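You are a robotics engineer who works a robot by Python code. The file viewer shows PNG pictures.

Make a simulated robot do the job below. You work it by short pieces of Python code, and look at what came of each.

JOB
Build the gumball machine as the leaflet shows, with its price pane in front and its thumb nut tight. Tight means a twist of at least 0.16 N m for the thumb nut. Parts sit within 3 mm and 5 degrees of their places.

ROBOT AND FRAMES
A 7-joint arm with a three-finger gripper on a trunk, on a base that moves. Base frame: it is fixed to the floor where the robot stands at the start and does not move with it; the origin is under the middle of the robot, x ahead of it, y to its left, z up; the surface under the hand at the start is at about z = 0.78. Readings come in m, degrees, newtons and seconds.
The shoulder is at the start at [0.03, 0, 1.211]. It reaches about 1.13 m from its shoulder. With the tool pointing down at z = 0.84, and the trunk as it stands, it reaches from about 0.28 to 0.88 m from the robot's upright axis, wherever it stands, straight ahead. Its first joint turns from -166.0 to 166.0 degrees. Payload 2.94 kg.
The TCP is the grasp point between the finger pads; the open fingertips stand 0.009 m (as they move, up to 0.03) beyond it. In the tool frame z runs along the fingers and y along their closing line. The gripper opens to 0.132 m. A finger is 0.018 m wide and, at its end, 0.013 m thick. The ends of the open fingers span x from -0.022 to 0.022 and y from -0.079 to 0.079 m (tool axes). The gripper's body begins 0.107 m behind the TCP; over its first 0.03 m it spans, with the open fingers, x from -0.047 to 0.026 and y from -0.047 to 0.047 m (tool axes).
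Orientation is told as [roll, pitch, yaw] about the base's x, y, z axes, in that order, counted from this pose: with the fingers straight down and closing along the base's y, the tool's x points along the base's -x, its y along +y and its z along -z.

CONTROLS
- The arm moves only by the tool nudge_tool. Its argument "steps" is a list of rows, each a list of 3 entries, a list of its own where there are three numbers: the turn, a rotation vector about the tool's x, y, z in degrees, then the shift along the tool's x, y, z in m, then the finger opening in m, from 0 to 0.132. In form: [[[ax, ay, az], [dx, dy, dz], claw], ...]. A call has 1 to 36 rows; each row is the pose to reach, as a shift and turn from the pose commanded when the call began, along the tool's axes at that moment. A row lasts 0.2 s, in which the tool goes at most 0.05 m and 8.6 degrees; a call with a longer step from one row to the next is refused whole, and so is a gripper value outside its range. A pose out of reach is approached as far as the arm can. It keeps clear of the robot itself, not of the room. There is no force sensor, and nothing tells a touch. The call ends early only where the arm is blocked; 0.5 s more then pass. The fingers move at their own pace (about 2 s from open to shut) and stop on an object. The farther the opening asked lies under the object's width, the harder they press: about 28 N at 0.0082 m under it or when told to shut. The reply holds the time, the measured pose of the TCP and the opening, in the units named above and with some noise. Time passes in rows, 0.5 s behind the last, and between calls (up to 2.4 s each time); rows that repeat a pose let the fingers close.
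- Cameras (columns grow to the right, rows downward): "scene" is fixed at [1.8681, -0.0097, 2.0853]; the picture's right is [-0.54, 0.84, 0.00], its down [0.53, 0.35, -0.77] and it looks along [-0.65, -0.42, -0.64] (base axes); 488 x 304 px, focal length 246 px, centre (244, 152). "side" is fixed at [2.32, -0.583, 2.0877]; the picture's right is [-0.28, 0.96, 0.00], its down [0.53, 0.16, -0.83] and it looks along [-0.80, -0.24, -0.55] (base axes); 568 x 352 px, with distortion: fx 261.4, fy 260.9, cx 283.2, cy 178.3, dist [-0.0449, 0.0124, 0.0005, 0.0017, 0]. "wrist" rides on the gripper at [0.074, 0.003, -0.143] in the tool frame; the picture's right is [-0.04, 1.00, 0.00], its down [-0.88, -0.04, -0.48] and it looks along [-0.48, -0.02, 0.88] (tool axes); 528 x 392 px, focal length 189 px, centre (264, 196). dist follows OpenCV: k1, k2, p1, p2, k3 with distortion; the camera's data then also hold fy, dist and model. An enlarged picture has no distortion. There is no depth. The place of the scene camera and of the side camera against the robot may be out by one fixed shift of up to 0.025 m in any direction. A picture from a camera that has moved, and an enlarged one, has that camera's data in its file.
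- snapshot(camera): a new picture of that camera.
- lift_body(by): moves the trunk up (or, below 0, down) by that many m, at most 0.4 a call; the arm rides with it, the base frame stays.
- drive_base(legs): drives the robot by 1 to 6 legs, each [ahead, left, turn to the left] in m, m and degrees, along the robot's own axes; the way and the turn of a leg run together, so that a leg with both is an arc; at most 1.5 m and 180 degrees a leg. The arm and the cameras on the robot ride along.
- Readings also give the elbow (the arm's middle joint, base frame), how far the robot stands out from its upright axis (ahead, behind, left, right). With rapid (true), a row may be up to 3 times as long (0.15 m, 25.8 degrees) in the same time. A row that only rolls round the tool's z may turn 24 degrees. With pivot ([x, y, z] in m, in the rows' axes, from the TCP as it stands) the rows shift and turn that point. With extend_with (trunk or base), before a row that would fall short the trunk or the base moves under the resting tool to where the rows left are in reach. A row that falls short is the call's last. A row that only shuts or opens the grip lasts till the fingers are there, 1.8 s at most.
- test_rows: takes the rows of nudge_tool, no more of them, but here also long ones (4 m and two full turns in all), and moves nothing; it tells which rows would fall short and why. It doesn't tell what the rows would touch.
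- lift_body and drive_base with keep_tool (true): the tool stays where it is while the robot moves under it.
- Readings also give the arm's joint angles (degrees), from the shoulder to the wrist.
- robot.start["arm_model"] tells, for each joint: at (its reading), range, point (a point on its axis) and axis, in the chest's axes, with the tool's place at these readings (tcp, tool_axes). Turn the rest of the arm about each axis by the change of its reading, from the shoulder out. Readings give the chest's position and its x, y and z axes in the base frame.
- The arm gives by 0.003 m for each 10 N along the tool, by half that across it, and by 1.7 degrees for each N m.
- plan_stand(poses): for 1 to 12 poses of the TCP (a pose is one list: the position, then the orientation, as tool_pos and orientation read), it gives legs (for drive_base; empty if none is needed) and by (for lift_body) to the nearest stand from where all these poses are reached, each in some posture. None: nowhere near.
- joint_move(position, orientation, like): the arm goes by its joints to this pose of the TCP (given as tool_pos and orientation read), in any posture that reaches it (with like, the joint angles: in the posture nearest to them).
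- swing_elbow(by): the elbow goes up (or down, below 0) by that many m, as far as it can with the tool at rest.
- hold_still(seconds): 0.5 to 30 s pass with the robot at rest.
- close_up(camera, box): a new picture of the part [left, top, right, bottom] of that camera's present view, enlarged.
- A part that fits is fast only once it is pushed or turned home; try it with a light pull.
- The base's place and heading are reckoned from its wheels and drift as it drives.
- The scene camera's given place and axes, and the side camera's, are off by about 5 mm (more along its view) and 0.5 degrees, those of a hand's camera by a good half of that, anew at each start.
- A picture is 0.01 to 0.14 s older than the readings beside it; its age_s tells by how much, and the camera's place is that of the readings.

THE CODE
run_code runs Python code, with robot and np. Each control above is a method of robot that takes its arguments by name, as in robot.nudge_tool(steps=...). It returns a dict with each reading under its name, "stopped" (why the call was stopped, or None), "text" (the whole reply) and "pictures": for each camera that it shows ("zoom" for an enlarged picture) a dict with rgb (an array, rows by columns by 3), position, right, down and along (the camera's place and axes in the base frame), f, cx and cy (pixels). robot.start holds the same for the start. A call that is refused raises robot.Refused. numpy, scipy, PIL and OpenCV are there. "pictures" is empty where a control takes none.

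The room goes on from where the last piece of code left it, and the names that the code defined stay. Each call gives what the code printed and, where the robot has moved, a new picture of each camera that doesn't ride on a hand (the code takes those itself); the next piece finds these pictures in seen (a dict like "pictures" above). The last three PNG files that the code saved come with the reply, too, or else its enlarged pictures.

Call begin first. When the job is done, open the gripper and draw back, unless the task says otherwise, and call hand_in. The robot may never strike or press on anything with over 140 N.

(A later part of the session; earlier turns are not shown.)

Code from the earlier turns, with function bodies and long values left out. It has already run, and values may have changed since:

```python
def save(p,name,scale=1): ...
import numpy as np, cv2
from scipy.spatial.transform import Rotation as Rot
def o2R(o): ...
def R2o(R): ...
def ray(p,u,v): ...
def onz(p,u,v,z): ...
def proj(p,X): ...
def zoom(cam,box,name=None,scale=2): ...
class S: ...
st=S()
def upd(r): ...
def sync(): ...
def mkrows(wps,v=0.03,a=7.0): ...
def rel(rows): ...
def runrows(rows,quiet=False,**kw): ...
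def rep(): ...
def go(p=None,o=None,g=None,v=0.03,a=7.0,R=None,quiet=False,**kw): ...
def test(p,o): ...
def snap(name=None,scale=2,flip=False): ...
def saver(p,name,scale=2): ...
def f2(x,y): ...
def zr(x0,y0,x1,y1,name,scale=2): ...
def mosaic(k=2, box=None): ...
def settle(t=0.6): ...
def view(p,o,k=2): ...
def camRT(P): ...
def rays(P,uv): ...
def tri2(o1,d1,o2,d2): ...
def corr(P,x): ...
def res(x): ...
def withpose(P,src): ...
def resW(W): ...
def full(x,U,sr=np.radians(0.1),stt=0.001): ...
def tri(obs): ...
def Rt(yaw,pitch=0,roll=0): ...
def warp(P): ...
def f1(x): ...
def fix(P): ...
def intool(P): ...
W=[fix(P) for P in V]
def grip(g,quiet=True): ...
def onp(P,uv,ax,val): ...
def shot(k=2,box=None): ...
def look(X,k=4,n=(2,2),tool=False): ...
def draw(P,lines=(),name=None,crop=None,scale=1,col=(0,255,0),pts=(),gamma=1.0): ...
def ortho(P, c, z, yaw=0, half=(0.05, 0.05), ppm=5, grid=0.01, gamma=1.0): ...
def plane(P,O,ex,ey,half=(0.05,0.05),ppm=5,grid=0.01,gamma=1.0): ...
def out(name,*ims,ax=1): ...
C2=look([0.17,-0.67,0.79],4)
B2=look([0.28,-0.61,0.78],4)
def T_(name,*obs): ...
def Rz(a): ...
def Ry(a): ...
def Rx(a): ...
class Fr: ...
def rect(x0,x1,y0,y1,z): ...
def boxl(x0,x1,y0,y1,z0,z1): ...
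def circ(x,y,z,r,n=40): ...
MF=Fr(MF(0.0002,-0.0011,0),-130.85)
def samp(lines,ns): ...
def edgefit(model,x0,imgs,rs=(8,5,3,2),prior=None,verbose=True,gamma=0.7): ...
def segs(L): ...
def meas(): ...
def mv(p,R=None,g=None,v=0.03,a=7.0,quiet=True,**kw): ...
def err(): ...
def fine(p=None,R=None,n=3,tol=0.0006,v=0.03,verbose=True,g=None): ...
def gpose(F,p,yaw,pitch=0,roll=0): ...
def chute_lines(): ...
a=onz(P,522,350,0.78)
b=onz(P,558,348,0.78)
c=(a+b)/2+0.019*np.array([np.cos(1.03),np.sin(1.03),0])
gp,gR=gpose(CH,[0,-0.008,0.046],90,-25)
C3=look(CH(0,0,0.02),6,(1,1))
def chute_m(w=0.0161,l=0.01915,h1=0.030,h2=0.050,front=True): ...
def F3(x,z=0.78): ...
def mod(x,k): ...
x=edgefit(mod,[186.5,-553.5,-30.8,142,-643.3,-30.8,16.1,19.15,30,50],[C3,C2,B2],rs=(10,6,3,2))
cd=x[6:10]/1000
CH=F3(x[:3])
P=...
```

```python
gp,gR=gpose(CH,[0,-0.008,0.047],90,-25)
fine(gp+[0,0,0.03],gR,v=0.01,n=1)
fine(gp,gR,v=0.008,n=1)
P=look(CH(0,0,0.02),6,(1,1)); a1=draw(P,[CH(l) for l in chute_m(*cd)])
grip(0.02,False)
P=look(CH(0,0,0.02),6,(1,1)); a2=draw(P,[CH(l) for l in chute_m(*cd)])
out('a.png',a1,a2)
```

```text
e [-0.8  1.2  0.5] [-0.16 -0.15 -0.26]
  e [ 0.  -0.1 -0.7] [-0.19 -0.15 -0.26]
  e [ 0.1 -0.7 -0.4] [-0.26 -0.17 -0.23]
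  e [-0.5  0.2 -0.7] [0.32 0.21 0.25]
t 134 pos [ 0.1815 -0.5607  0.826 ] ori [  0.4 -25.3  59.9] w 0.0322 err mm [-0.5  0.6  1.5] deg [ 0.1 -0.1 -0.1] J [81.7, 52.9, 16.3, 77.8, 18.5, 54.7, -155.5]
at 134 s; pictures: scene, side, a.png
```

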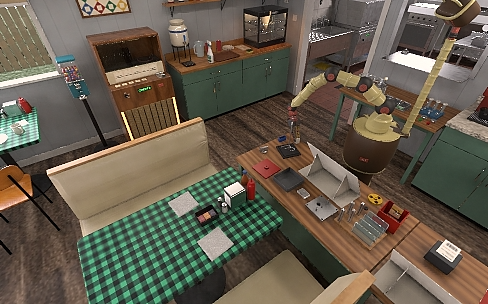

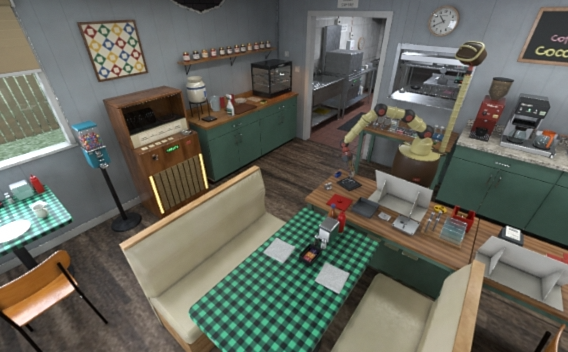

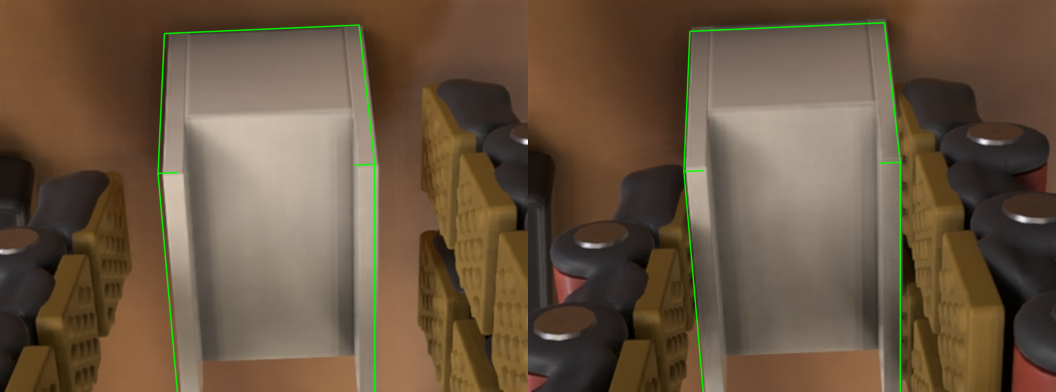

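```python
def TF(P): return Fr(P['Tp'],P['TR'])
def pert(F,y):  # y: mm, deg in F's own axes
    return F*Fr(np.array(y[:3])/1000,Rot.from_rotvec(y[3:6],degrees=True).as_matrix())
def inhand(H,lines,P,prior=(3,3,3,2,2,2),rs=(8,5,3,2),name=None,scale=1):
    Q=intool(P); y=edgefit(lambda y,k:[pert(H,y)(l) for l in lines],np.zeros(6),[Q],rs=rs,prior=prior); H2=pert(H,y)
    if name: draw(Q,[H2(l) for l in lines],name,scale=scale)
    return H2
def put(F,H,v=0.02,n=0,tol=0.0006,verbose=True,a=7.0):
    T=F*H.I()
    if n: return fine(T.p,T.R,n=n,v=v,tol=tol,verbose=verbose)
    return mv(T.p,T.R,v=v,a=a)
def at(x,y,z,yaw=0): return MF*Fr([x,y,z],yaw)
H=TF(P).I()*CH
mv(st.tp+[0,0,0.06],v=0.012)
P=look(H(0,0,0.025),6,(1,2),tool=True); H=inhand(H,chute_m(*cd),P); print(H)
put(at(0,-0.10,0.075),H,a=5); rep()
put(at(0,-0.0303,0.045),H,v=0.012,n=2); rep()
P=look(MF(0,-0.03,0.03),6,(1,2)); H=inhand(H,chute_m(*cd),P); print(MF.I()*TF(P)*H)
def frames(): return segs(rect(-.0191,.0191,-.0303-.022,-.0303+.022,0.0205))+segs(rect(.0389-.0173,.0389+.0173,.0047-.038,.0047+.038,0.0205))
draw(P,[MF(l) for l in frames()]+[((TF(P)*H)(l),(255,0,0)) for l in chute_m(*cd)],'a.png',gamma=0.7)
```

```text
fit [-0.27 -0.24 -0.44  0.28 -0.05  0.03] med px 0.24 n 178
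Fr([12.5 -0.4 45.9] mm, rpy [155.02   0.49 -89.97])
t 140 pos [ 0.2563 -0.4931  0.9018] ori [  0.6 -24.9 -40.4] w 0.0322 err mm [ 0.1 -0.4  2.4] deg [-0.2 -0.3  0.2] J [71.9, 13.6, 47.2, 100.5, 101.3, 13.5, -130.8]
  e [-0.3  0.5  0.6] [0.21 0.03 0.48]
  e [-1.3 -0.3 -1. ] [ 0.17  0.19 -0.07]
  e [-1.  -0.3 -0.5] [ 0.2   0.18 -0.05]
t 144 pos [ 0.3079 -0.5379  0.8711] ori [  0.6 -24.7 -40.9] w 0.0322 err mm [-2.1  0.7  1.8] deg [0.3 0.  0.2] J [67.8, 25.1, 41.0, 93.3, 98.2, 11.6, -123.1]
fit [-0.11 -0.52  0.21 -0.7   0.09  0.18] med px 0.25 n 178
Fr([  0.7 -31.6  44.7] mm, rpy [-0.97  0.12  0.13])
at 144 s; pictures: scene, side, a.png
```

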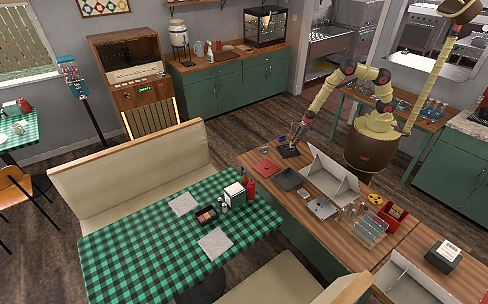

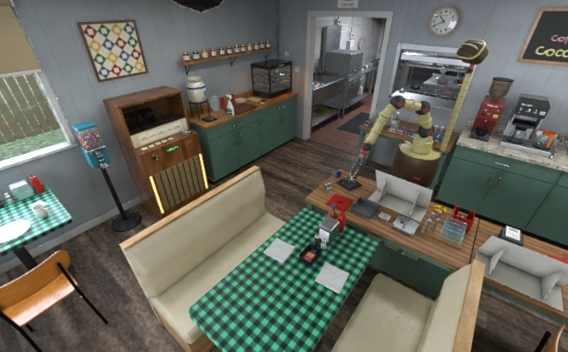

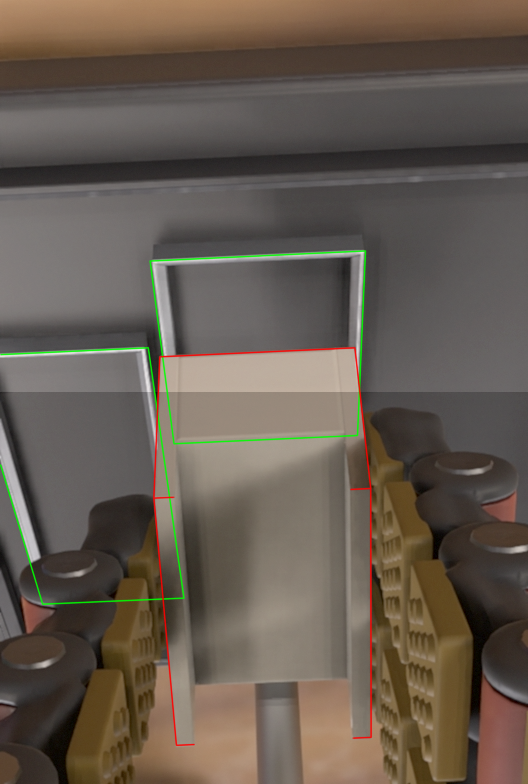

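```python
def inF(P,F):
    Q=dict(P); Q['position']=F.inv(P['position'])
    for k in ('right','down','along'): Q[k]=np.array(P[k])@F.R
    return Q
Q=inF(P,MF); print(onp(Q,(260,240),1,-0.0523),onp(Q,(260,256),1,-0.0523))
H=H*Fr([0,0,0],Rx(0.5))
put(at(0,-0.0303,0.0245),H,v=0.006,n=3,tol=0.0005)
P=look(MF(0,-0.04,0.025),6,(1,1)); print(MF.I()*TF(P)*H)
draw(P,[MF(l) for l in frames()]+[((TF(P)*H)(l),(255,0,0)) for l in chute_m(*cd)],'a.png',gamma=0.7,scale=1.6)
```

```text
[-0.0005 -0.0523  0.0157] [-0.0004 -0.0523  0.0205]
  e [ 1.5 -0.5  0.1] [ 0.21 -0.04 -0.23]
  e [-1.7  1.  -1. ] [-0.13 -0.12  0.24]
  e [ 0.2  0.2 -0.3] [-0.05 -0.03 -0.26]
  e [ 0.  -0.3  1.7] [ 0.   -0.    0.19]
Fr([  0.2 -30.1  26.2] mm, rpy [0.   0.   0.19])
at 149 s; pictures: scene, side, a.png
```

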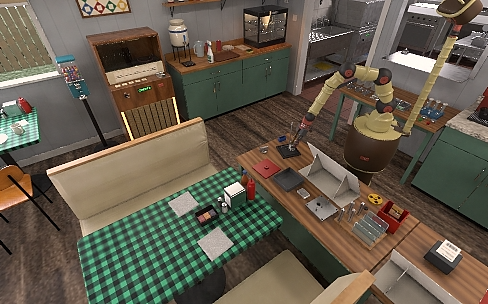

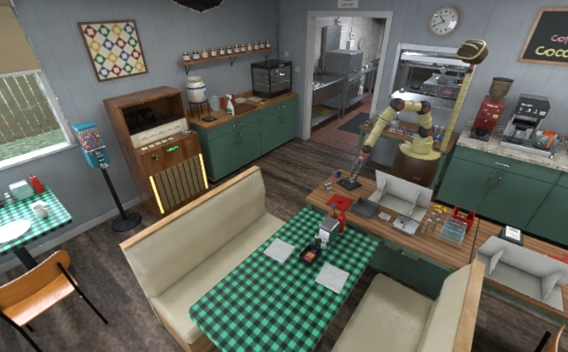

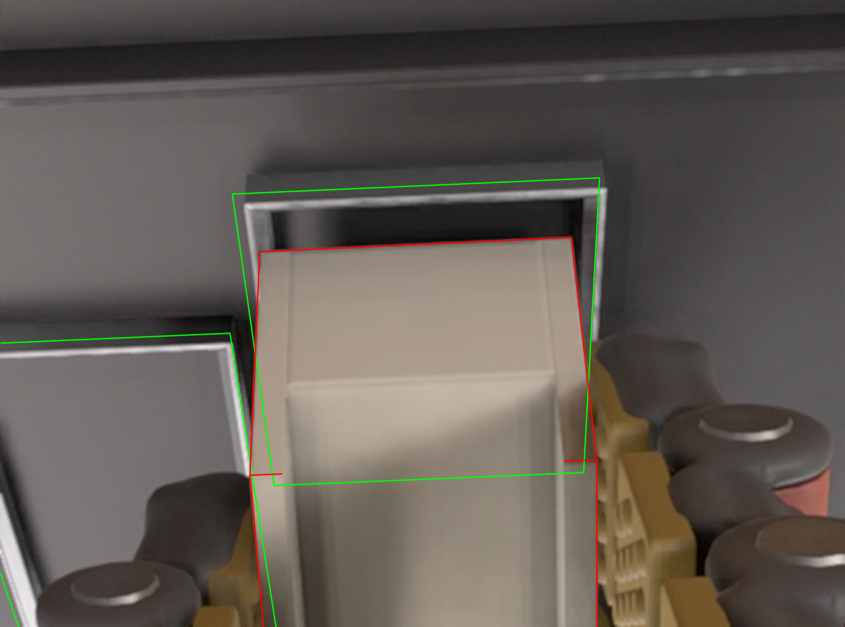

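```python
def shiftP(P,d):
    Q=dict(P); Q['position']=P['position']+d; Q['Tp']=P['Tp']+d; return Q
def reloc(P,lines,F=None,prior=0.15,rs=(10,6,3,2),verbose=True):
    # lines in world (or in F); returns picture with corrected position
    if F is not None: lines=[F(l) for l in lines]
    y=edgefit(lambda y,k:[l-y/1000 for l in lines],np.zeros(3),[P],rs=rs,prior=[prior*4]*3,verbose=verbose); return shiftP(P,y/1000)
def correct(P,k=1.0,zk=1.0):
    e=P['Tp']-st.tp; print('  vis err (M)',(e@MF.R*1000).round(2)); e=e*[1,1,zk]; st.off=st.off-k*e; return e
fl=[np.array([[-.0191,-.0523,.0205],[.0191,-.0523,.0205]]),np.array([[-.0191,-.0523,.0205],[-.0191,-.035,.0205]]),np.array([[.0191,-.0523,.0205],[.0191,-.035,.0205]]),np.array([[.0216,-.0333,.0205],[.045,-.0333,.0205]])]
Q=reloc(P,fl,MF); correct(Q); 
put(at(0,-0.0303,0.0225),H,v=0.003)
P=look(MF(0,-0.04,0.025),6,(1,1)); Q=reloc(P,fl,MF); print(MF.I()*TF(Q)*H)
draw(Q,[MF(l) for l in fl]+[((TF(Q)*H)(l),(255,0,0)) for l in chute_m(*cd)],'a.png',gamma=0.7,scale=1.6)
```

```text
fit [-1.77  0.33  0.4 ] med px 0.39 n 88
  vis err (M) [ 1.15 -1.32  2.05]
fit [-1.46  0.35  1.28] med px 0.37 n 88
Fr([ -0.3 -30.6  23.2] mm, rpy [0.01 0.02 0.23])
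at 150 s; pictures: scene, side, a.png
```

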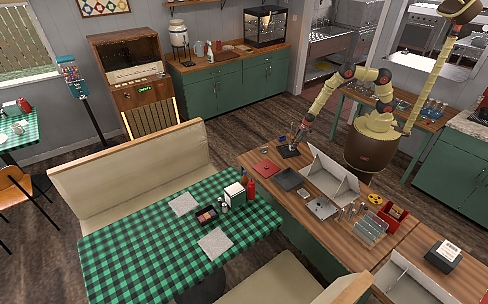

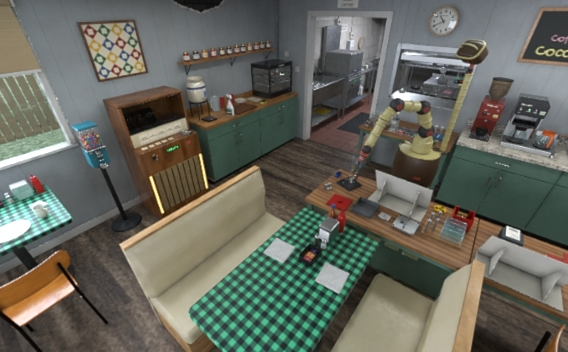

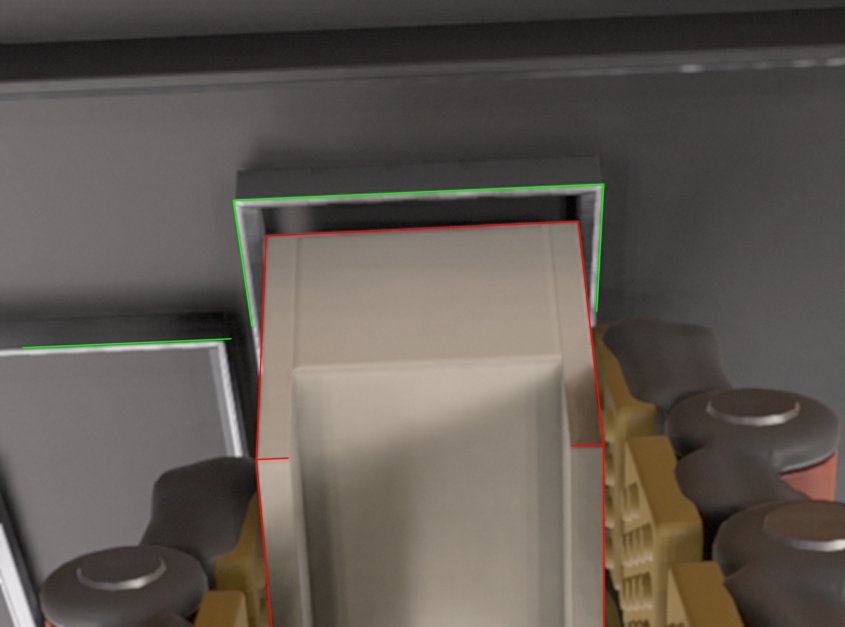

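```python
put(at(0.0002,-0.0302,0.0148),H,v=0.002); rep()
P=look(MF(0,-0.04,0.025),6,(1,1)); Q=reloc(P,fl,MF); H2=inhand(H,chute_m(*cd),P); print(MF.I()*TF(Q)*H2)
a1=draw(Q,[MF(l) for l in fl]+[((TF(Q)*H2)(l),(255,0,0)) for l in chute_m(*cd)],gamma=0.7)
if (MF.I()*TF(Q)*H2).p[2]<0.018:
    grip(0.045); mv(st.tp-st.tR[:,2]*0.06,v=0.012)
    P=look(MF(0,-0.03,0.03),6,(1,1)); Q=reloc(P,fl,MF)
    out('a.png',a1,draw(Q,[at(0,-0.0303,0.016)(l) for l in chute_m(*cd)],gamma=0.7))
else: out('a.png',a1)
```

```text
t 151 pos [ 0.3107 -0.5381  0.8424] ori [  0.3 -25.2 -40.8] w 0.0322 err mm [-0.6  1.2  4.8] deg [ 0.  -0.2  0.1] J [67.5, 24.3, 49.6, 85.8, 102.8, 11.7, -127.5]
fit [-1.84  0.38  1.38] med px 0.34 n 90
fit [ 0.02  0.34  0.29  0.24  0.04 -0.14] med px 0.18 n 178
Fr([ -0.6 -30.7  17.7] mm, rpy [0.31 0.01 0.03])
fit [-1.08  0.19  1.73] med px 0.33 n 72
at 154 s; pictures: scene, side, a.png
```

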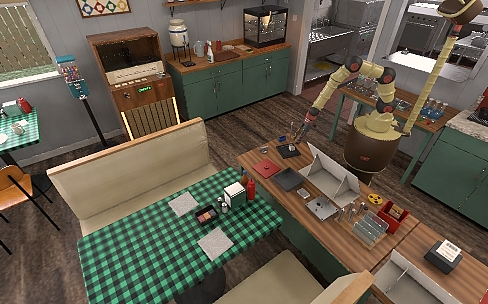

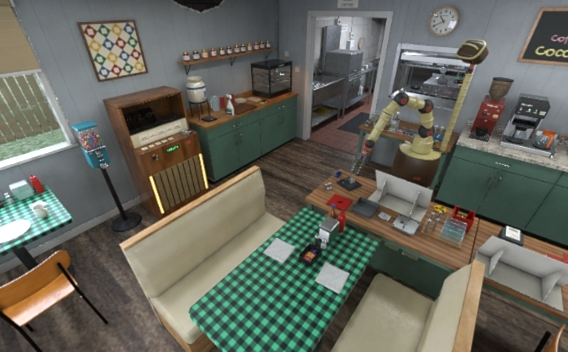

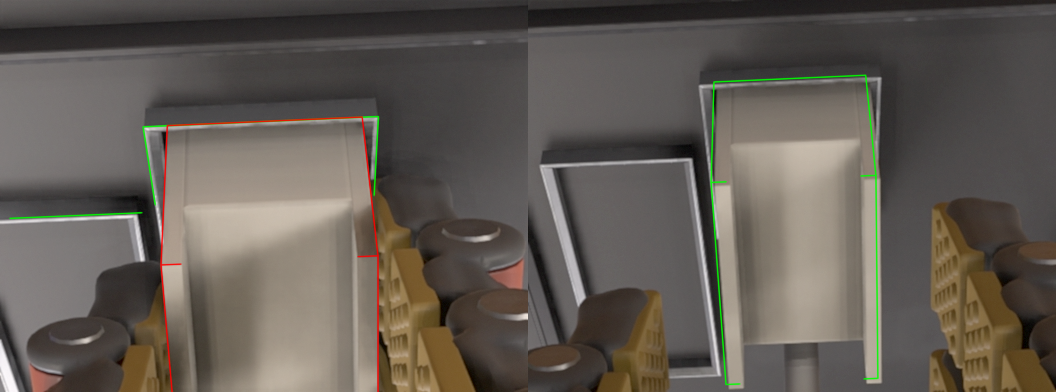

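```python
BX=Fr([0.2255,-0.6732,0.78],-117.6)   # Y = long axis
def box_m(w=0.014,l=0.035,h=0.036,r=0.002):
    return [np.array([[w,-l+r,0],[w,l-r,0]]),np.array([[-w,-l+r,h],[-w,l-r,h]]),np.array([[-w+r,-l,h],[w-r,-l,h]]),np.array([[-w+r,l,h],[w-r,l,h]]),np.array([[w,-l,r],[w,-l,h-r]]),np.array([[w,l,r],[w,l,h-r]])]
mv(MF(0.02,-0.13,0.15),v=0.02,g=0.09)
mv(MF(0.10,-0.11,0.15),[0,0,0],v=0.02,a=5); rep()
gp,gR=gpose(BX,[0.013,0,0.047],180,-20); print(R2o(gR))
st.off[:]=0; st.roff[:]=0
mv(gp+[0,0,0.10],gR,v=0.02,a=5); fine(gp+[0,0,0.06],gR,v=0.015,n=1); rep()
P=look(BX(0,0,0.02),4,(1,1))
x=edgefit(lambda x,k:[F3(x[:3])(l) for l in box_m(*(x[3:6]/1000))],[225.5,-673.2,-117.6,14,35,36],[P,B2],rs=(8,5,3,2)); BX=F3(x[:3]); bd=x[3:6]/1000
draw(P,[BX(l) for l in box_m(*bd)],'a.png',scale=1.6)
```

```text
t 158 pos [ 0.191  -0.5661  0.9286] ori [0.  0.3 0. ] w 0.0896 err mm [-0.5  1.6  2.4] deg [ 0.1  0.1 -0.1] J [74.1, 42.1, 1.8, 105.1, -0.4, 30.9, -73.8]
[  0.  -20.   62.4]
  e [-1.2  0.9  1.7] [-0.03 -0.06 -0.05]
  e [0.9 1.  0.6] [-0.04 -0.03 -0.07]
t 164 pos [ 0.2202 -0.6832  0.887 ] ori [  0.  -19.9  62.3] w 0.0896 err mm [-0.5  2.4  1.7] deg [-0.1 -0.  -0.2] J [79.2, 68.6, -4.4, 65.4, 13.5, 66.4, -148.7]
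fit [ 226.56 -673.81 -117.6    12.27   34.53   38.71] med px 0.22 n 192
at 164 s; pictures: scene, side, a.png
```

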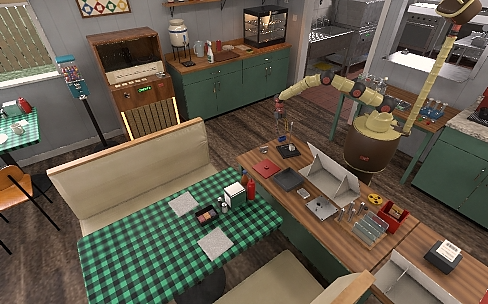

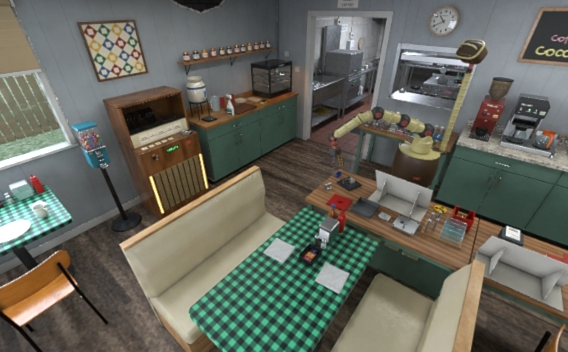

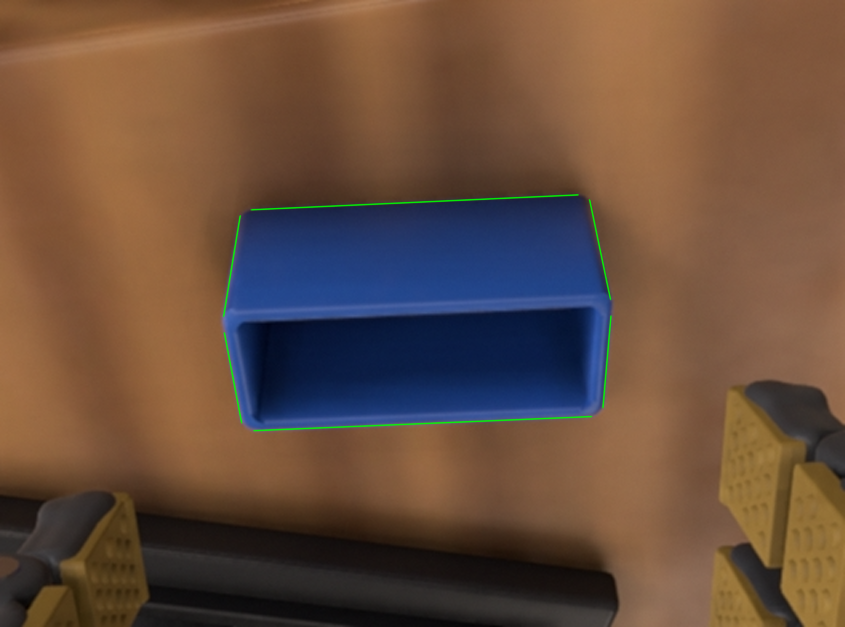

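```python
def box_top(w,l,h,r=0.003): return [np.array([[-w,-l+r,h],[-w,l-r,h]]),np.array([[w,-l+r,h],[w,l-r,h]]),np.array([[-w+r,l,h],[w-r,l,h]]),np.array([[-w+r,-l,0],[w-r,-l,0]])]
def mod(x,k):
    F=F3(x[:3]); d=x[3:6]/1000
    return [F(l) for l in (box_top(*d) if k==2 else box_m(*d))]
x=edgefit(mod,[226.,-673.5,-117.6,13.6,35,36.5],[P,B2,C2],rs=(5,3,2)); BX=F3(x[:3]); bd=x[3:6]/1000
a0=draw(C2,mod(x,2),crop=(480,400,700,640),scale=1.6)
gp,gR=gpose(BX,[0.013,0,0.047],180,-20)
fine(gp+[0,0,0.02],gR,v=0.01,n=1); mv(gp,v=0.008)
P=look(BX(0,0,0.02),4,(1,1)); a1=draw(P,[BX(l) for l in box_m(*bd)])
grip(0.058,False)
P=look(BX(0,0,0.02),4,(1,1)); H=TF(P).I()*BX
H=inhand(H,box_m(*bd),P,prior=(3,3,0.5,.5,.5,2))
mv(st.tp+[0,0,0.07],v=0.012)
P=look(H(0,0,0.02),4,(1,1),tool=True); H=inhand(H,box_m(*bd),P,prior=(1,1,1,1,1,1)); print(H)
out('a.png',a0,a1,draw(intool(P),[H(l) for l in box_m(*bd)]))
```

```text
fit [ 226.14 -673.66 -117.76   13.65   34.75   36.98] med px 0.31 n 254
  e [1.2 0.9 0.2] [-0.11  0.03  0.12]
  e [-0.  -0.8  0.5] [-0.01  0.02  0.17]
t 170 pos [ 0.22   -0.6863  0.827 ] ori [  0.1 -20.1  62.4] w 0.0700 err mm [-0.2  0.7  1.9] deg [-0.   0.   0.3] J [79.1, 74.1, -3.2, 61.0, 13.7, 64.3, -149.2]
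fit [-2.94  0.91 -2.33 -0.1   6.22  0.1 ] med px 0.27 n 137
fit [ 0.52 -0.15  0.8  -0.26 -0.34  0.24] med px 0.25 n 136
Fr([ 1.4 -0.3 51.6] mm, rpy [179.66  14.16  -0.2 ])
at 172 s; pictures: scene, side, a.png
```

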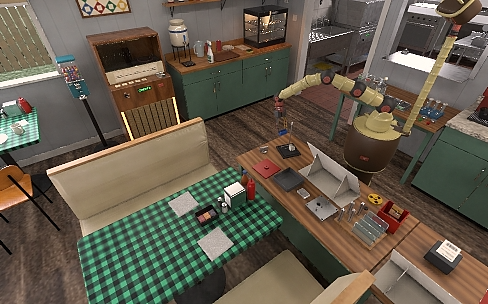

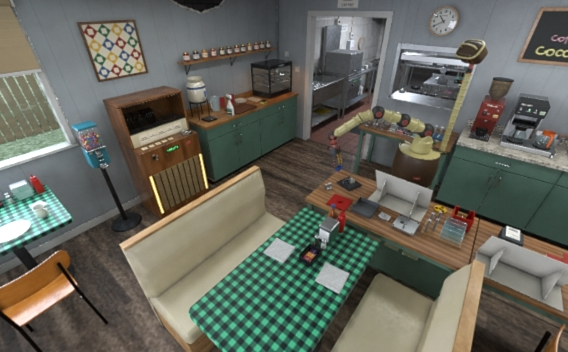

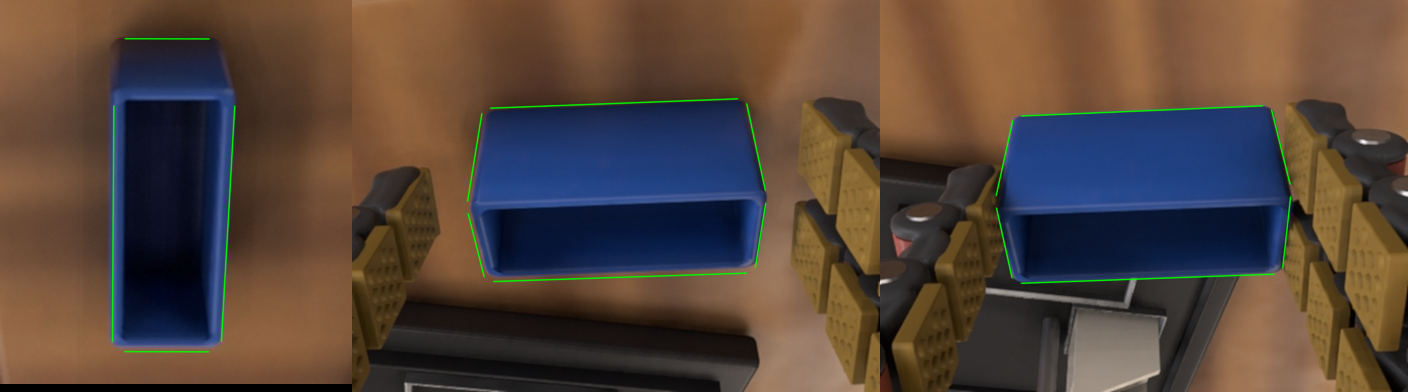

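```python
P=look(H(0,0,0.02),6,(1,1),tool=True); Q=intool(P)
def box2(w,l,h,t,view='side',c=0.0005,r=0.004):
    wi,li=w-t,l-t
    o=[np.array([[wi,-l+r,h-c],[wi,l-r,h-c]]),np.array([[-w+r,-li,h-c],[w-r,-li,h-c]])]
    if view=='side': o+=[np.array([[w-c,-l+r,c],[w-c,l-r,c]]),np.array([[-w+c,-l+r,h-c],[-w+c,l-r,h-c]]),np.array([[-w+r,-l,h-.001],[w-r,-l,h-.001]]),np.array([[-w+r,l,h-.001],[w-r,l,h-.001]]),np.array([[w-.002,-l,r],[w-.002,-l,h-r]]),np.array([[w-.002,l,r],[w-.002,l,h-r]])]
    else: o+=[np.array([[-w,-l+r,h-.001],[-w,l-r,h-.001]]),np.array([[w,-l+r,h-.001],[w,l-r,h-.001]]),np.array([[-w+r,l-c,h-c],[w-r,l-c,h-c]]),np.array([[-w+r,-l+c,c],[w-r,-l+c,c]]),np.array([[-wi,-l+r,h-c],[-wi,l-r,h-c]])]
    return o
def mod(x,k):
    d=np.array([x[0],35,x[1],x[2]])/1000
    if k==0: return [pert(H,x[3:9])(l) for l in box2(*d)]
    F=F3(x[9:12])*Fr([x[12]/1000*(k==2),x[13]/1000*(k==2),0],0); return [F(l) for l in box2(*d,view='side' if k==1 else 'top')]
x=edgefit(mod,[14,36,2,0,0,0,0,-3,0,226.1,-673.6,-117.7,0,0],[Q,B2,C2],rs=(6,4,3,2),prior=[1,2,1,3,3,3,3,10,3,2,2,2,.5,.5])
out('a.png',draw(Q,mod(x,0),gamma=0.6),draw(B2,mod(x,1),crop=(400,150,650,330),scale=2,gamma=0.6),draw(C2,mod(x,2),crop=(530,410,650,630),scale=1.8,gamma=0.6))
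print(pert(H,x[3:9]))
```

```text
fit [  14.21   36.78    3.18    1.3     0.15    1.25    1.01   -1.51   -0.81
  225.7  -673.64 -117.57    0.05   -0.46] med px 0.24 n 499
Fr([ 2.4 -0.5 50.1] mm, rpy [-179.11   15.67    0.64])
at 172 s; pictures: a.png
```

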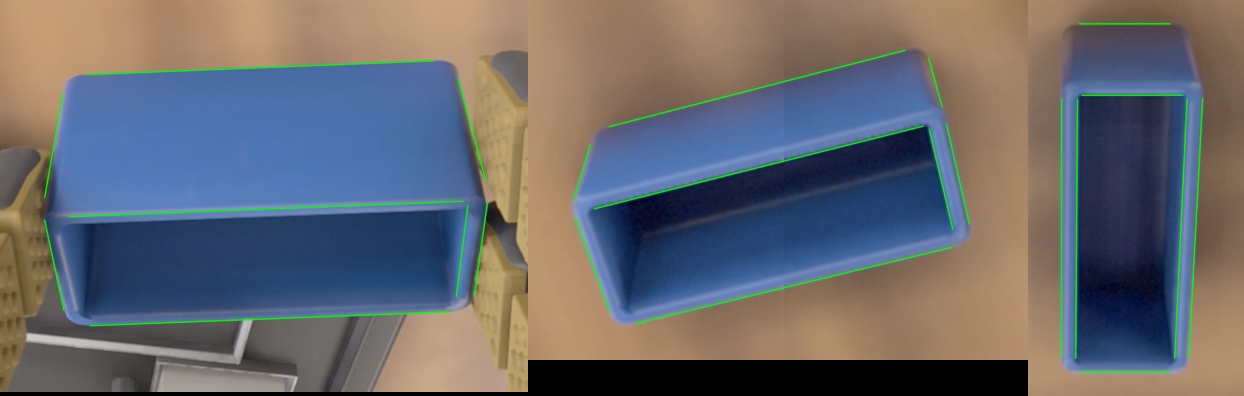

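```python
bdim=np.array([14.2,35,36.7,3.1])/1000
bl=box2(*bdim)
for a0 in (0,3,6):
    y=edgefit(lambda y,k:[pert(H,y)(l) for l in bl],[-0.5*a0,0,-0.3*a0,0,a0,0],[Q],rs=(4,3,2),prior=[3,3,3,3,10,3]); print(pert(H,y))
H3=pert(H,y)
z=zoom('side',[322,152,352,172]); 
out('a.png',draw(Q,[H3(l) for l in bl],gamma=0.6),cv2.resize(z['rgb'],None,fx=1.1,fy=1.1))
```

```text
fit [ 1.82  0.25  2.37 -0.31 -0.29  0.18] med px 0.22 n 264
Fr([ 2.6 -0.6 48.9] mm, rpy [179.31  14.45  -0.39])
fit [ 0.32 -0.1  -0.31 -0.36 -1.08  0.17] med px 0.28 n 263
Fr([ 1.8 -0.2 51.9] mm, rpy [179.26  15.24  -0.39])
fit [-0.72  0.19 -0.63 -0.16  4.39  0.09] med px 0.18 n 263
Fr([ 0.9 -0.5 52.4] mm, rpy [179.49   9.77  -0.26])
at 172 s; pictures: a.png
```

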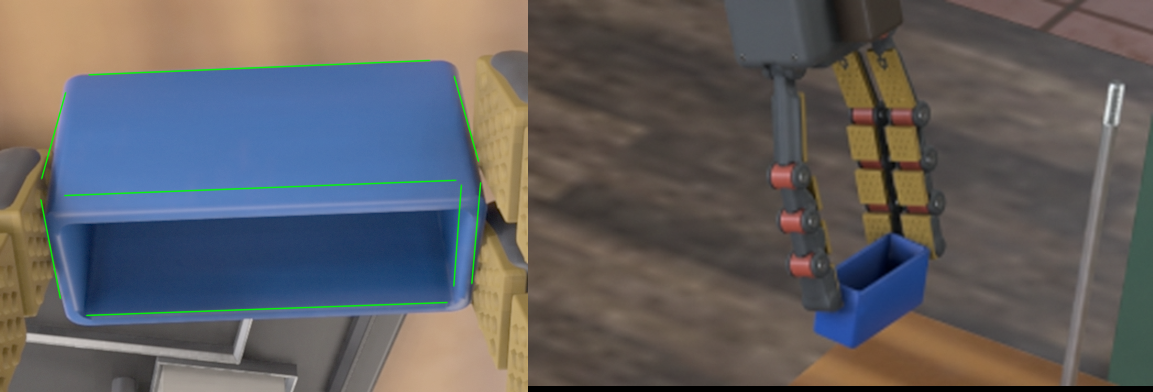

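```python
H0=Fr(gp,gR).I()*BX; print(H0)
for a0 in (-2,2,0):
    y=edgefit(lambda y,k:[pert(H0,y)(l) for l in bl],[-0.5*a0,0,0,0,a0,0],[Q],rs=(6,4,3,2),prior=[3,3,1,3,10,3]); print(pert(H0,y))
H3=pert(H0,y)
out('a.png',draw(Q,[H3(l) for l in bl],gamma=0.6))
```

```text
Fr([ 3.9  0.  48.6] mm, rpy [180.  20.   0.])
fit [-2.03  0.37 -1.88  0.15  1.15 -0.2 ] med px 0.24 n 269
Fr([ 2.6 -0.4 51.1] mm, rpy [-179.78   18.85    0.21])
fit [-2.04  0.34 -1.88  0.08  1.16 -0.16] med px 0.24 n 266
Fr([ 2.6 -0.3 51.1] mm, rpy [-179.87   18.84    0.16])
fit [-2.03  0.33 -1.87  0.08  1.17 -0.14] med px 0.24 n 269
Fr([ 2.6 -0.3 51.1] mm, rpy [-179.87   18.83    0.15])
at 172 s; pictures: a.png
```

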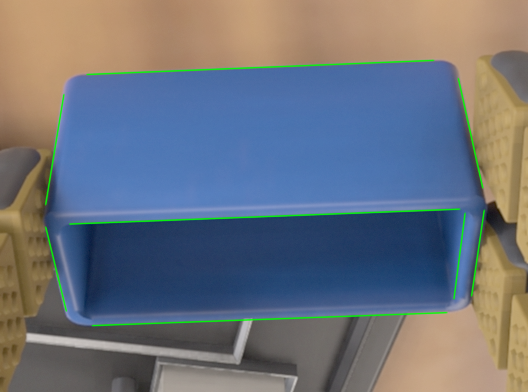

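```python
H=pert(H0,[-1.3,0.33,-1.2,0.08,1.0,-0.14])
put(at(0.075,0.0047,0.075),H,v=0.015,a=4)
put(at(0.0389,0.0047,0.045),H,v=0.01,n=1); rep()
P=look(MF(0.04,0.0,0.03),6,(1,1))
x0,x1,y0,y1=.0389-.0173,.0389+.0173,.0047-.038,.0047+.038
fb=[np.array([[x1,y0,.0205],[x1,y1,.0205]]),np.array([[x1,y0,.0205],[x1-0.02,y0,.0205]]),np.array([[x1,y1,.0205],[x1-0.02,y1,.0205]])]
Q=reloc(P,fb,MF); print(MF.I()*TF(Q)*H)
draw(Q,[MF(l) for l in fb]+[((TF(Q)*H)(l),(255,0,0)) for l in bl],'a.png',gamma=0.7,scale=1.6)
```

```text
e [-0.2 -1.5 -0.2] [ 0.26 -0.14  0.  ]
  e [0.1 0.4 1.2] [-0.31  0.17  0.05]
t 177 pos [ 0.3071 -0.6052  0.8748] ori [  0.  -18.7  49.3] w 0.0700 err mm [-0.5  0.6  3.1] deg [-0.2 -0.   0.1] J [71.9, 58.0, 2.9, 79.7, 20.8, 50.8, -136.0]
fit [-1.38 -0.87 -0.29] med px 0.24 n 97
Fr([40.4  4.1 45.8] mm, rpy [ 0.08 -0.35  0.05])
at 177 s; pictures: scene, side, a.png
```

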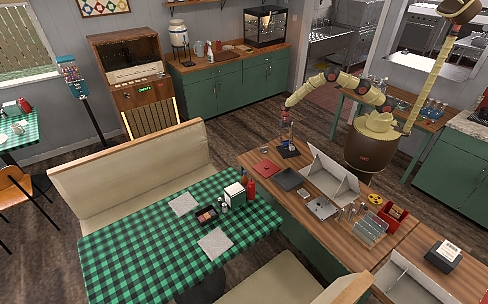

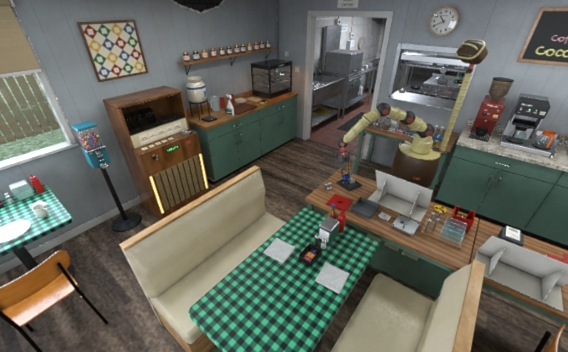

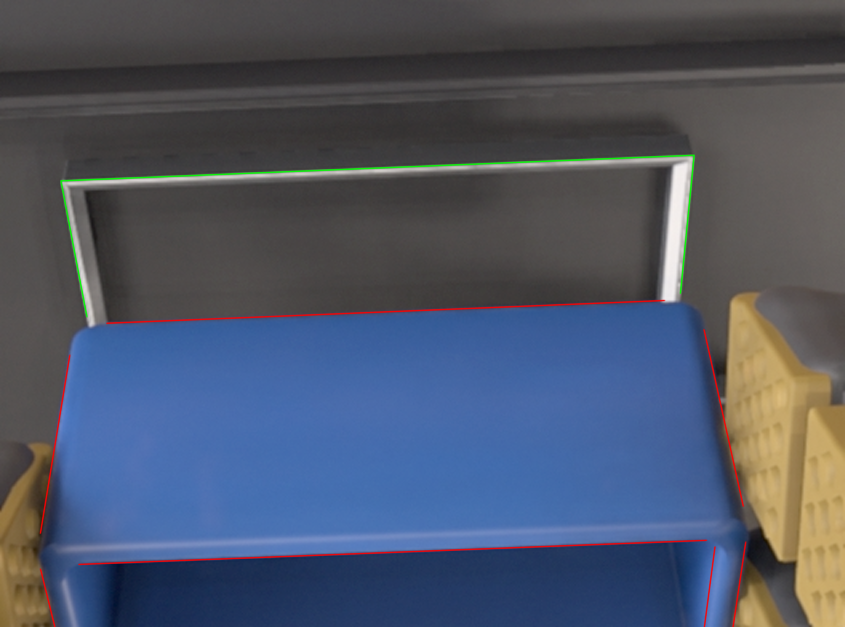

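```python
correct(Q)
put(at(0.0389,0.0047,0.024),H,v=0.005)
P=look(MF(0.04,0.0,0.03),6,(1,1)); Q=reloc(P,fb[:1]+[np.array([l[0],l[0]-[0.005,0,0]]) for l in fb[1:]],MF); print(MF.I()*TF(Q)*H)
a1=draw(Q,[MF(l) for l in fb]+[((TF(Q)*H)(l),(255,0,0)) for l in bl],gamma=0.7)
correct(Q,0.8)
put(at(0.0389,0.0047,0.0150),H,v=0.002); rep()
P=look(MF(0.04,0.0,0.03),6,(1,1)); Q=reloc(P,fb[:1]+[np.array([l[0],l[0]-[0.003,0,0]]) for l in fb[1:]],MF); H2=inhand(H,bl[1:2]+bl[:1]+bl[3:],P,prior=(1,1,1,1,1,1),rs=(4,3,2)); print(MF.I()*TF(Q)*H2)
out('a.png',a1,draw(Q,[MF(l) for l in fb]+[((TF(Q)*H2)(l),(255,0,0)) for l in bl],gamma=0.7))
```

```text
vis err (M) [ 1.18 -0.61  0.87]
fit [-1.06 -0.38  0.08] med px 0.25 n 80
Fr([38.3  4.7 23.7] mm, rpy [ 0.17 -0.3  -0.02])
  vis err (M) [-0.82 -0.18 -0.27]
t 179 pos [ 0.3077 -0.6057  0.8442] ori [  0.1 -18.7  49.3] w 0.0700 err mm [-0.8  0.2  3.1] deg [-0.1  0.   0.1] J [71.7, 60.6, 3.7, 77.9, 21.3, 49.4, -136.6]
fit [-1.25 -1.14  1.57] med px 0.24 n 82
fit [ 0.28  0.3   0.01  0.86 -0.25 -0.91] med px 0.25 n 208
Fr([40.2  5.2 17.2] mm, rpy [ 0.97 -0.55 -0.91])
at 179 s; pictures: scene, side, a.png
```

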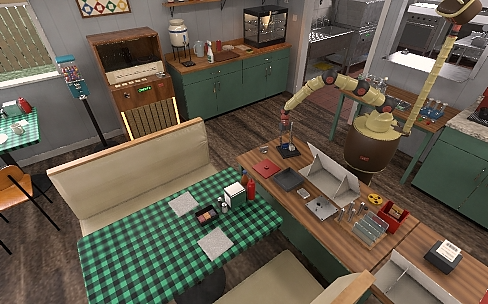

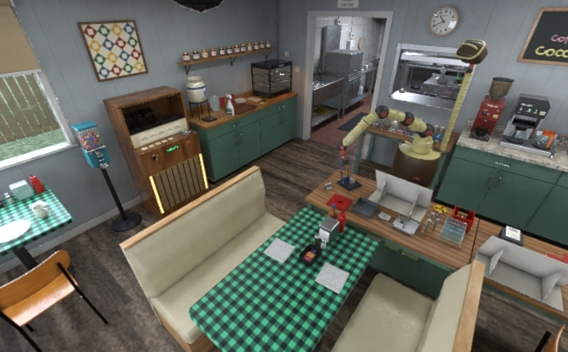

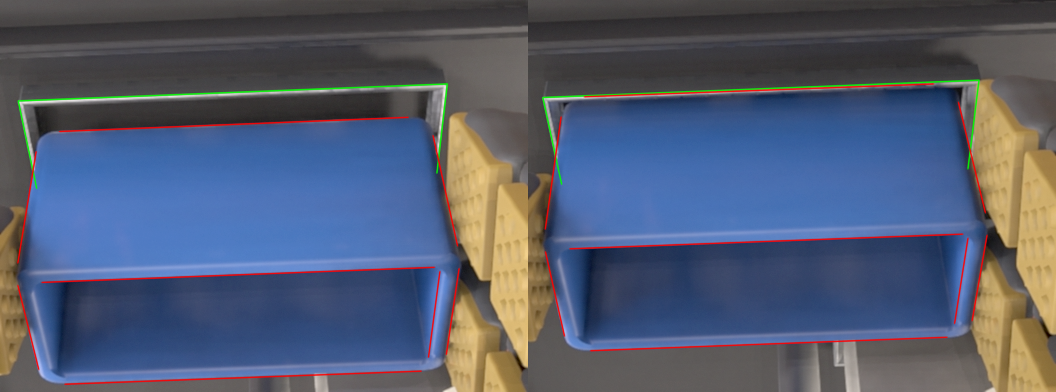

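```python
grip(0.084); mv(st.tp-st.tR[:,2]*0.07,v=0.012)
mv(MF(0.11,-0.09,0.16),MF.R@o2R([0,0,135]),v=0.02,a=5,g=0.132)
mv(MF(0.0,-0.13,0.15),MF.R@o2R([0,0,90]),v=0.02,a=5); settle(); rep()
P=look(MF(0.0,0.0,0.03),6,(2,2))
def base_m(): 
    return segs(rect(-.0677,.0677,-.0677,.0677,.0205))
Q=reloc(P,fl[:1]+base_m()[:2]+base_m()[3:],MF,rs=(6,3,2))
draw(Q,[MF(l) for l in base_m()+frames()]+[(at(0,-0.0303,0.016)(l),(255,0,0)) for l in chute_m(*cd)]+[(at(0.0389,0.0047,0.016)(l),(255,255,0)) for l in boxl(-.014,.014,-.035,.035,0,.0367)],'a.png',gamma=0.7)
```

```text
t 188 pos [ 0.2414 -0.476   0.9277] ori [ -0.2  -0.2 -40.5] w 0.1318 err mm [0.3 2.3 0.1] deg [-0.2 -0.2  0.4] J [66.1, 31.5, 12.8, 110.5, 0.0, 24.7, -25.4]
fit [-0.83 -0.17  1.09] med px 0.25 n 229
at 188 s; pictures: scene, side, a.png
```

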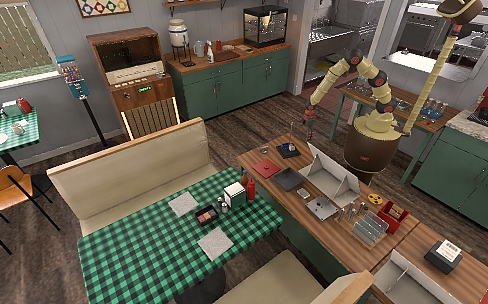

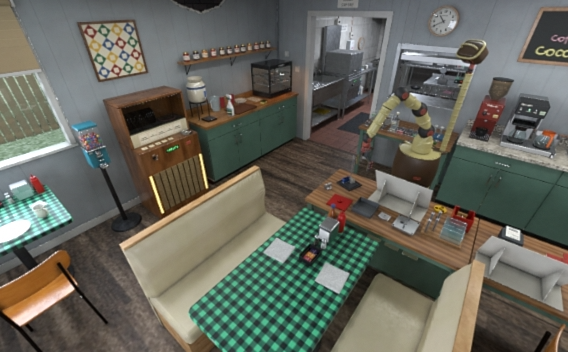

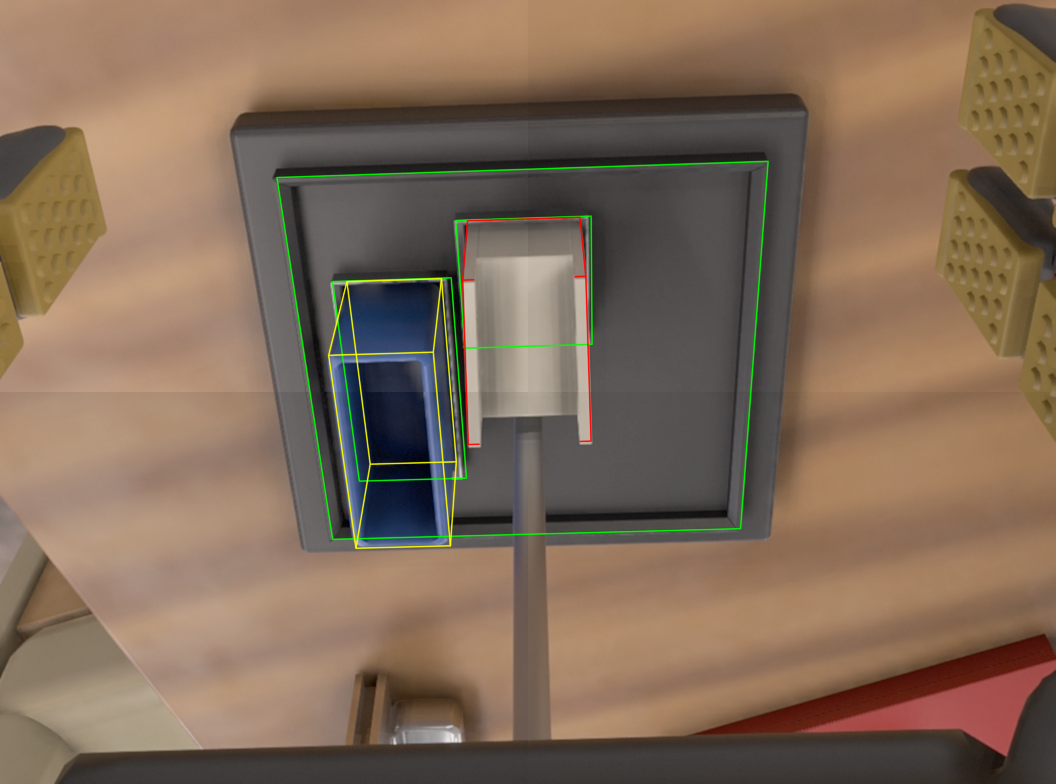

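```python
st.off[:]=0; st.roff[:]=0
print([onz(W[2],*uv,0.87).round(3) for uv in [(563,258),(701,241),(582,378)]])
mv(MF(0,-0.15,0.38),v=0.035)
mv([0.45,-0.05,1.17],[0,0,-25],v=0.04); mv([0.58,0.28,1.15],v=0.04)
mv([0.56,0.30,0.99],[0,0,-25],v=0.03); settle()
R1=shot(3,[88,0,440,261]); draw(R1,name='a.png')
mv([0.60,0.33,1.02],[0,0,-115],v=0.02); settle(); rep()
R2=shot(3,[88,0,440,261]); draw(R2,name='b.png')
```

```text
[array([0.56 , 0.209, 0.87 ]), array([0.605, 0.341, 0.87 ]), array([0.687, 0.177, 0.87 ])]
t 203 pos [0.5995 0.3318 1.0219] ori [   0.2   -0.2 -115. ] w 0.1318 err mm [-0.5  1.8  1.9] deg [-0.3 -0.1  0. ] J [-30.3, 34.8, 11.7, 85.8, -0.4, 47.4, 145.7]
at 203 s; pictures: scene, side, a.png, b.png
```

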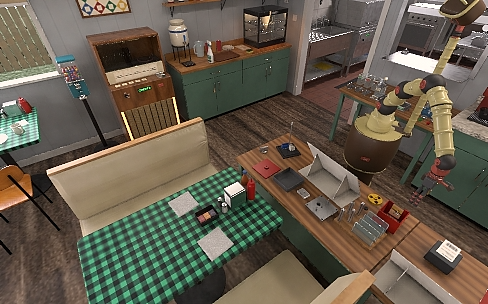

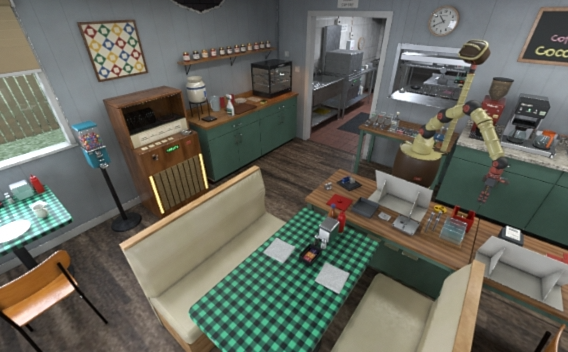

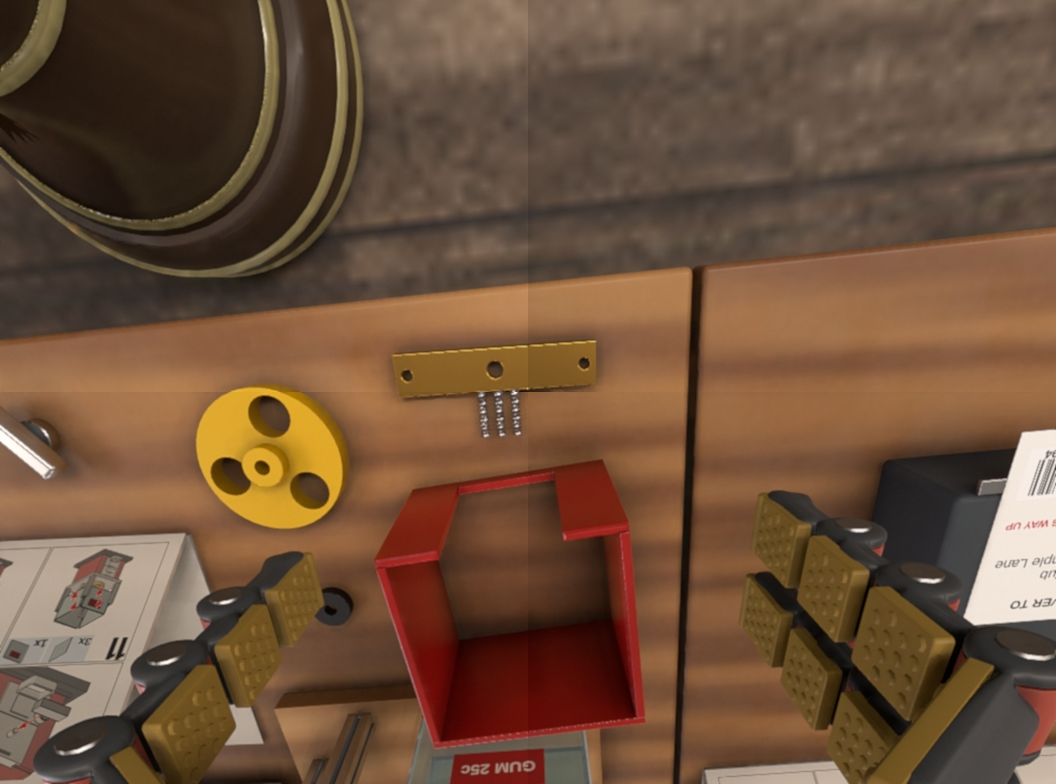

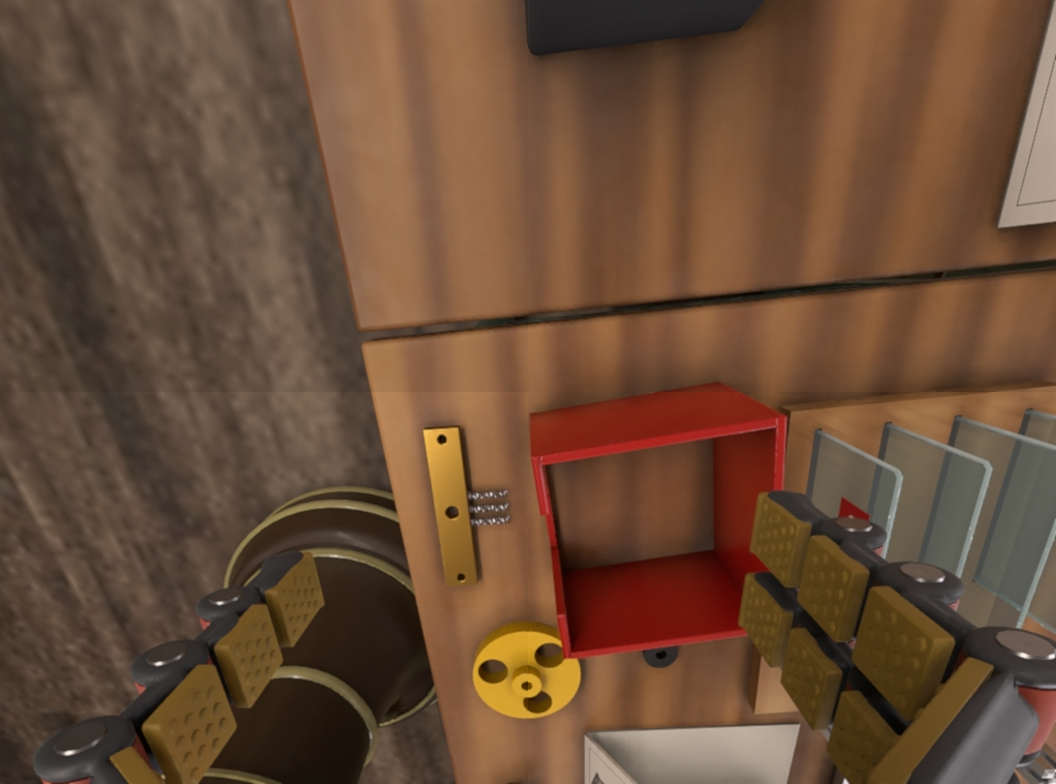

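```python
a=T_('tf-',R1,(376,560),R2,(564,657)); b=T_('tf+',R1,(629,527),R2,(532,460)); c=T_('tb+',R1,(645,720),R2,(787,415)); d=T_('bf+',R1,(603,459),R2,(531,414))
print(np.linalg.norm(a-b),np.linalg.norm(c-b),np.degrees(np.arctan2(*(a-b)[[1,0]])))
ctr=(a+c)/2; yaw=np.degrees(np.arctan2(*(a-b)[[1,0]]))
def L(*p): return np.array(p,float).reshape(-1,3)
def body_m(w,h,ow,oh,view):
    o=segs(rect(-w,w,-w,w,h)); o=o[1:]+[L(-w,-w,h,-ow-.002,-w,h),L(w,-w,h,ow+.002,-w,h)]
    if view=='front': o+=[L(-w,-w,0,w,-w,0),L(-w,-w,0,-w,-w,h),L(w,-w,0,w,-w,h),L(-ow,-w+.004,oh+.01,-ow,-w+.004,h-.005),L(ow,-w+.004,oh+.01,ow,-w+.004,h-.005),L(-ow,-w+.004,oh,ow,-w+.004,oh)]
    if view=='left': o=[L(-w,-w,h,-w,w,h),L(w,-w,h,w,0.03,h),L(-w,w,h,-0.02,w,h),L(-w,-w,0,-w,w,0),L(-w,w,0,-w,w,h),L(-w,-w,0,-w,-w,h)]
    return o
def mod(x,k): return [F3(x[:3])(l) for l in body_m(*(x[3:7]/1000),['front','left'][k])]
x=edgefit(mod,[ctr[0]*1000,ctr[1]*1000,yaw,61,(a[2]-0.78)*1000,31,6],[R1,R2],rs=(6,4,2))
RB=F3(x[:3]); rbd=x[3:7]/1000
out('a.png',draw(R1,mod(x,0),crop=(360,440,660,760),scale=2),draw(R2,mod(x,1),crop=(510,360,810,680),scale=2))
```

```text
tf- [562.6 213.5 888.2] [0.1, 0.1]
tf+ [601.7 331.1 893. ] [0.5, 0.4]
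tb+ [722.  291.8 885.9] [1.0, 1.2]
bf+ [601.8 331.6 780.2] [1.1, 1.0]
0.12404597582158727 0.12675878003340854 -108.38860963168875
fit [ 641.18  252.71 -108.29   62.48  109.17   30.56   14.91] med px 0.19 n 331
at 203 s; pictures: a.png
```

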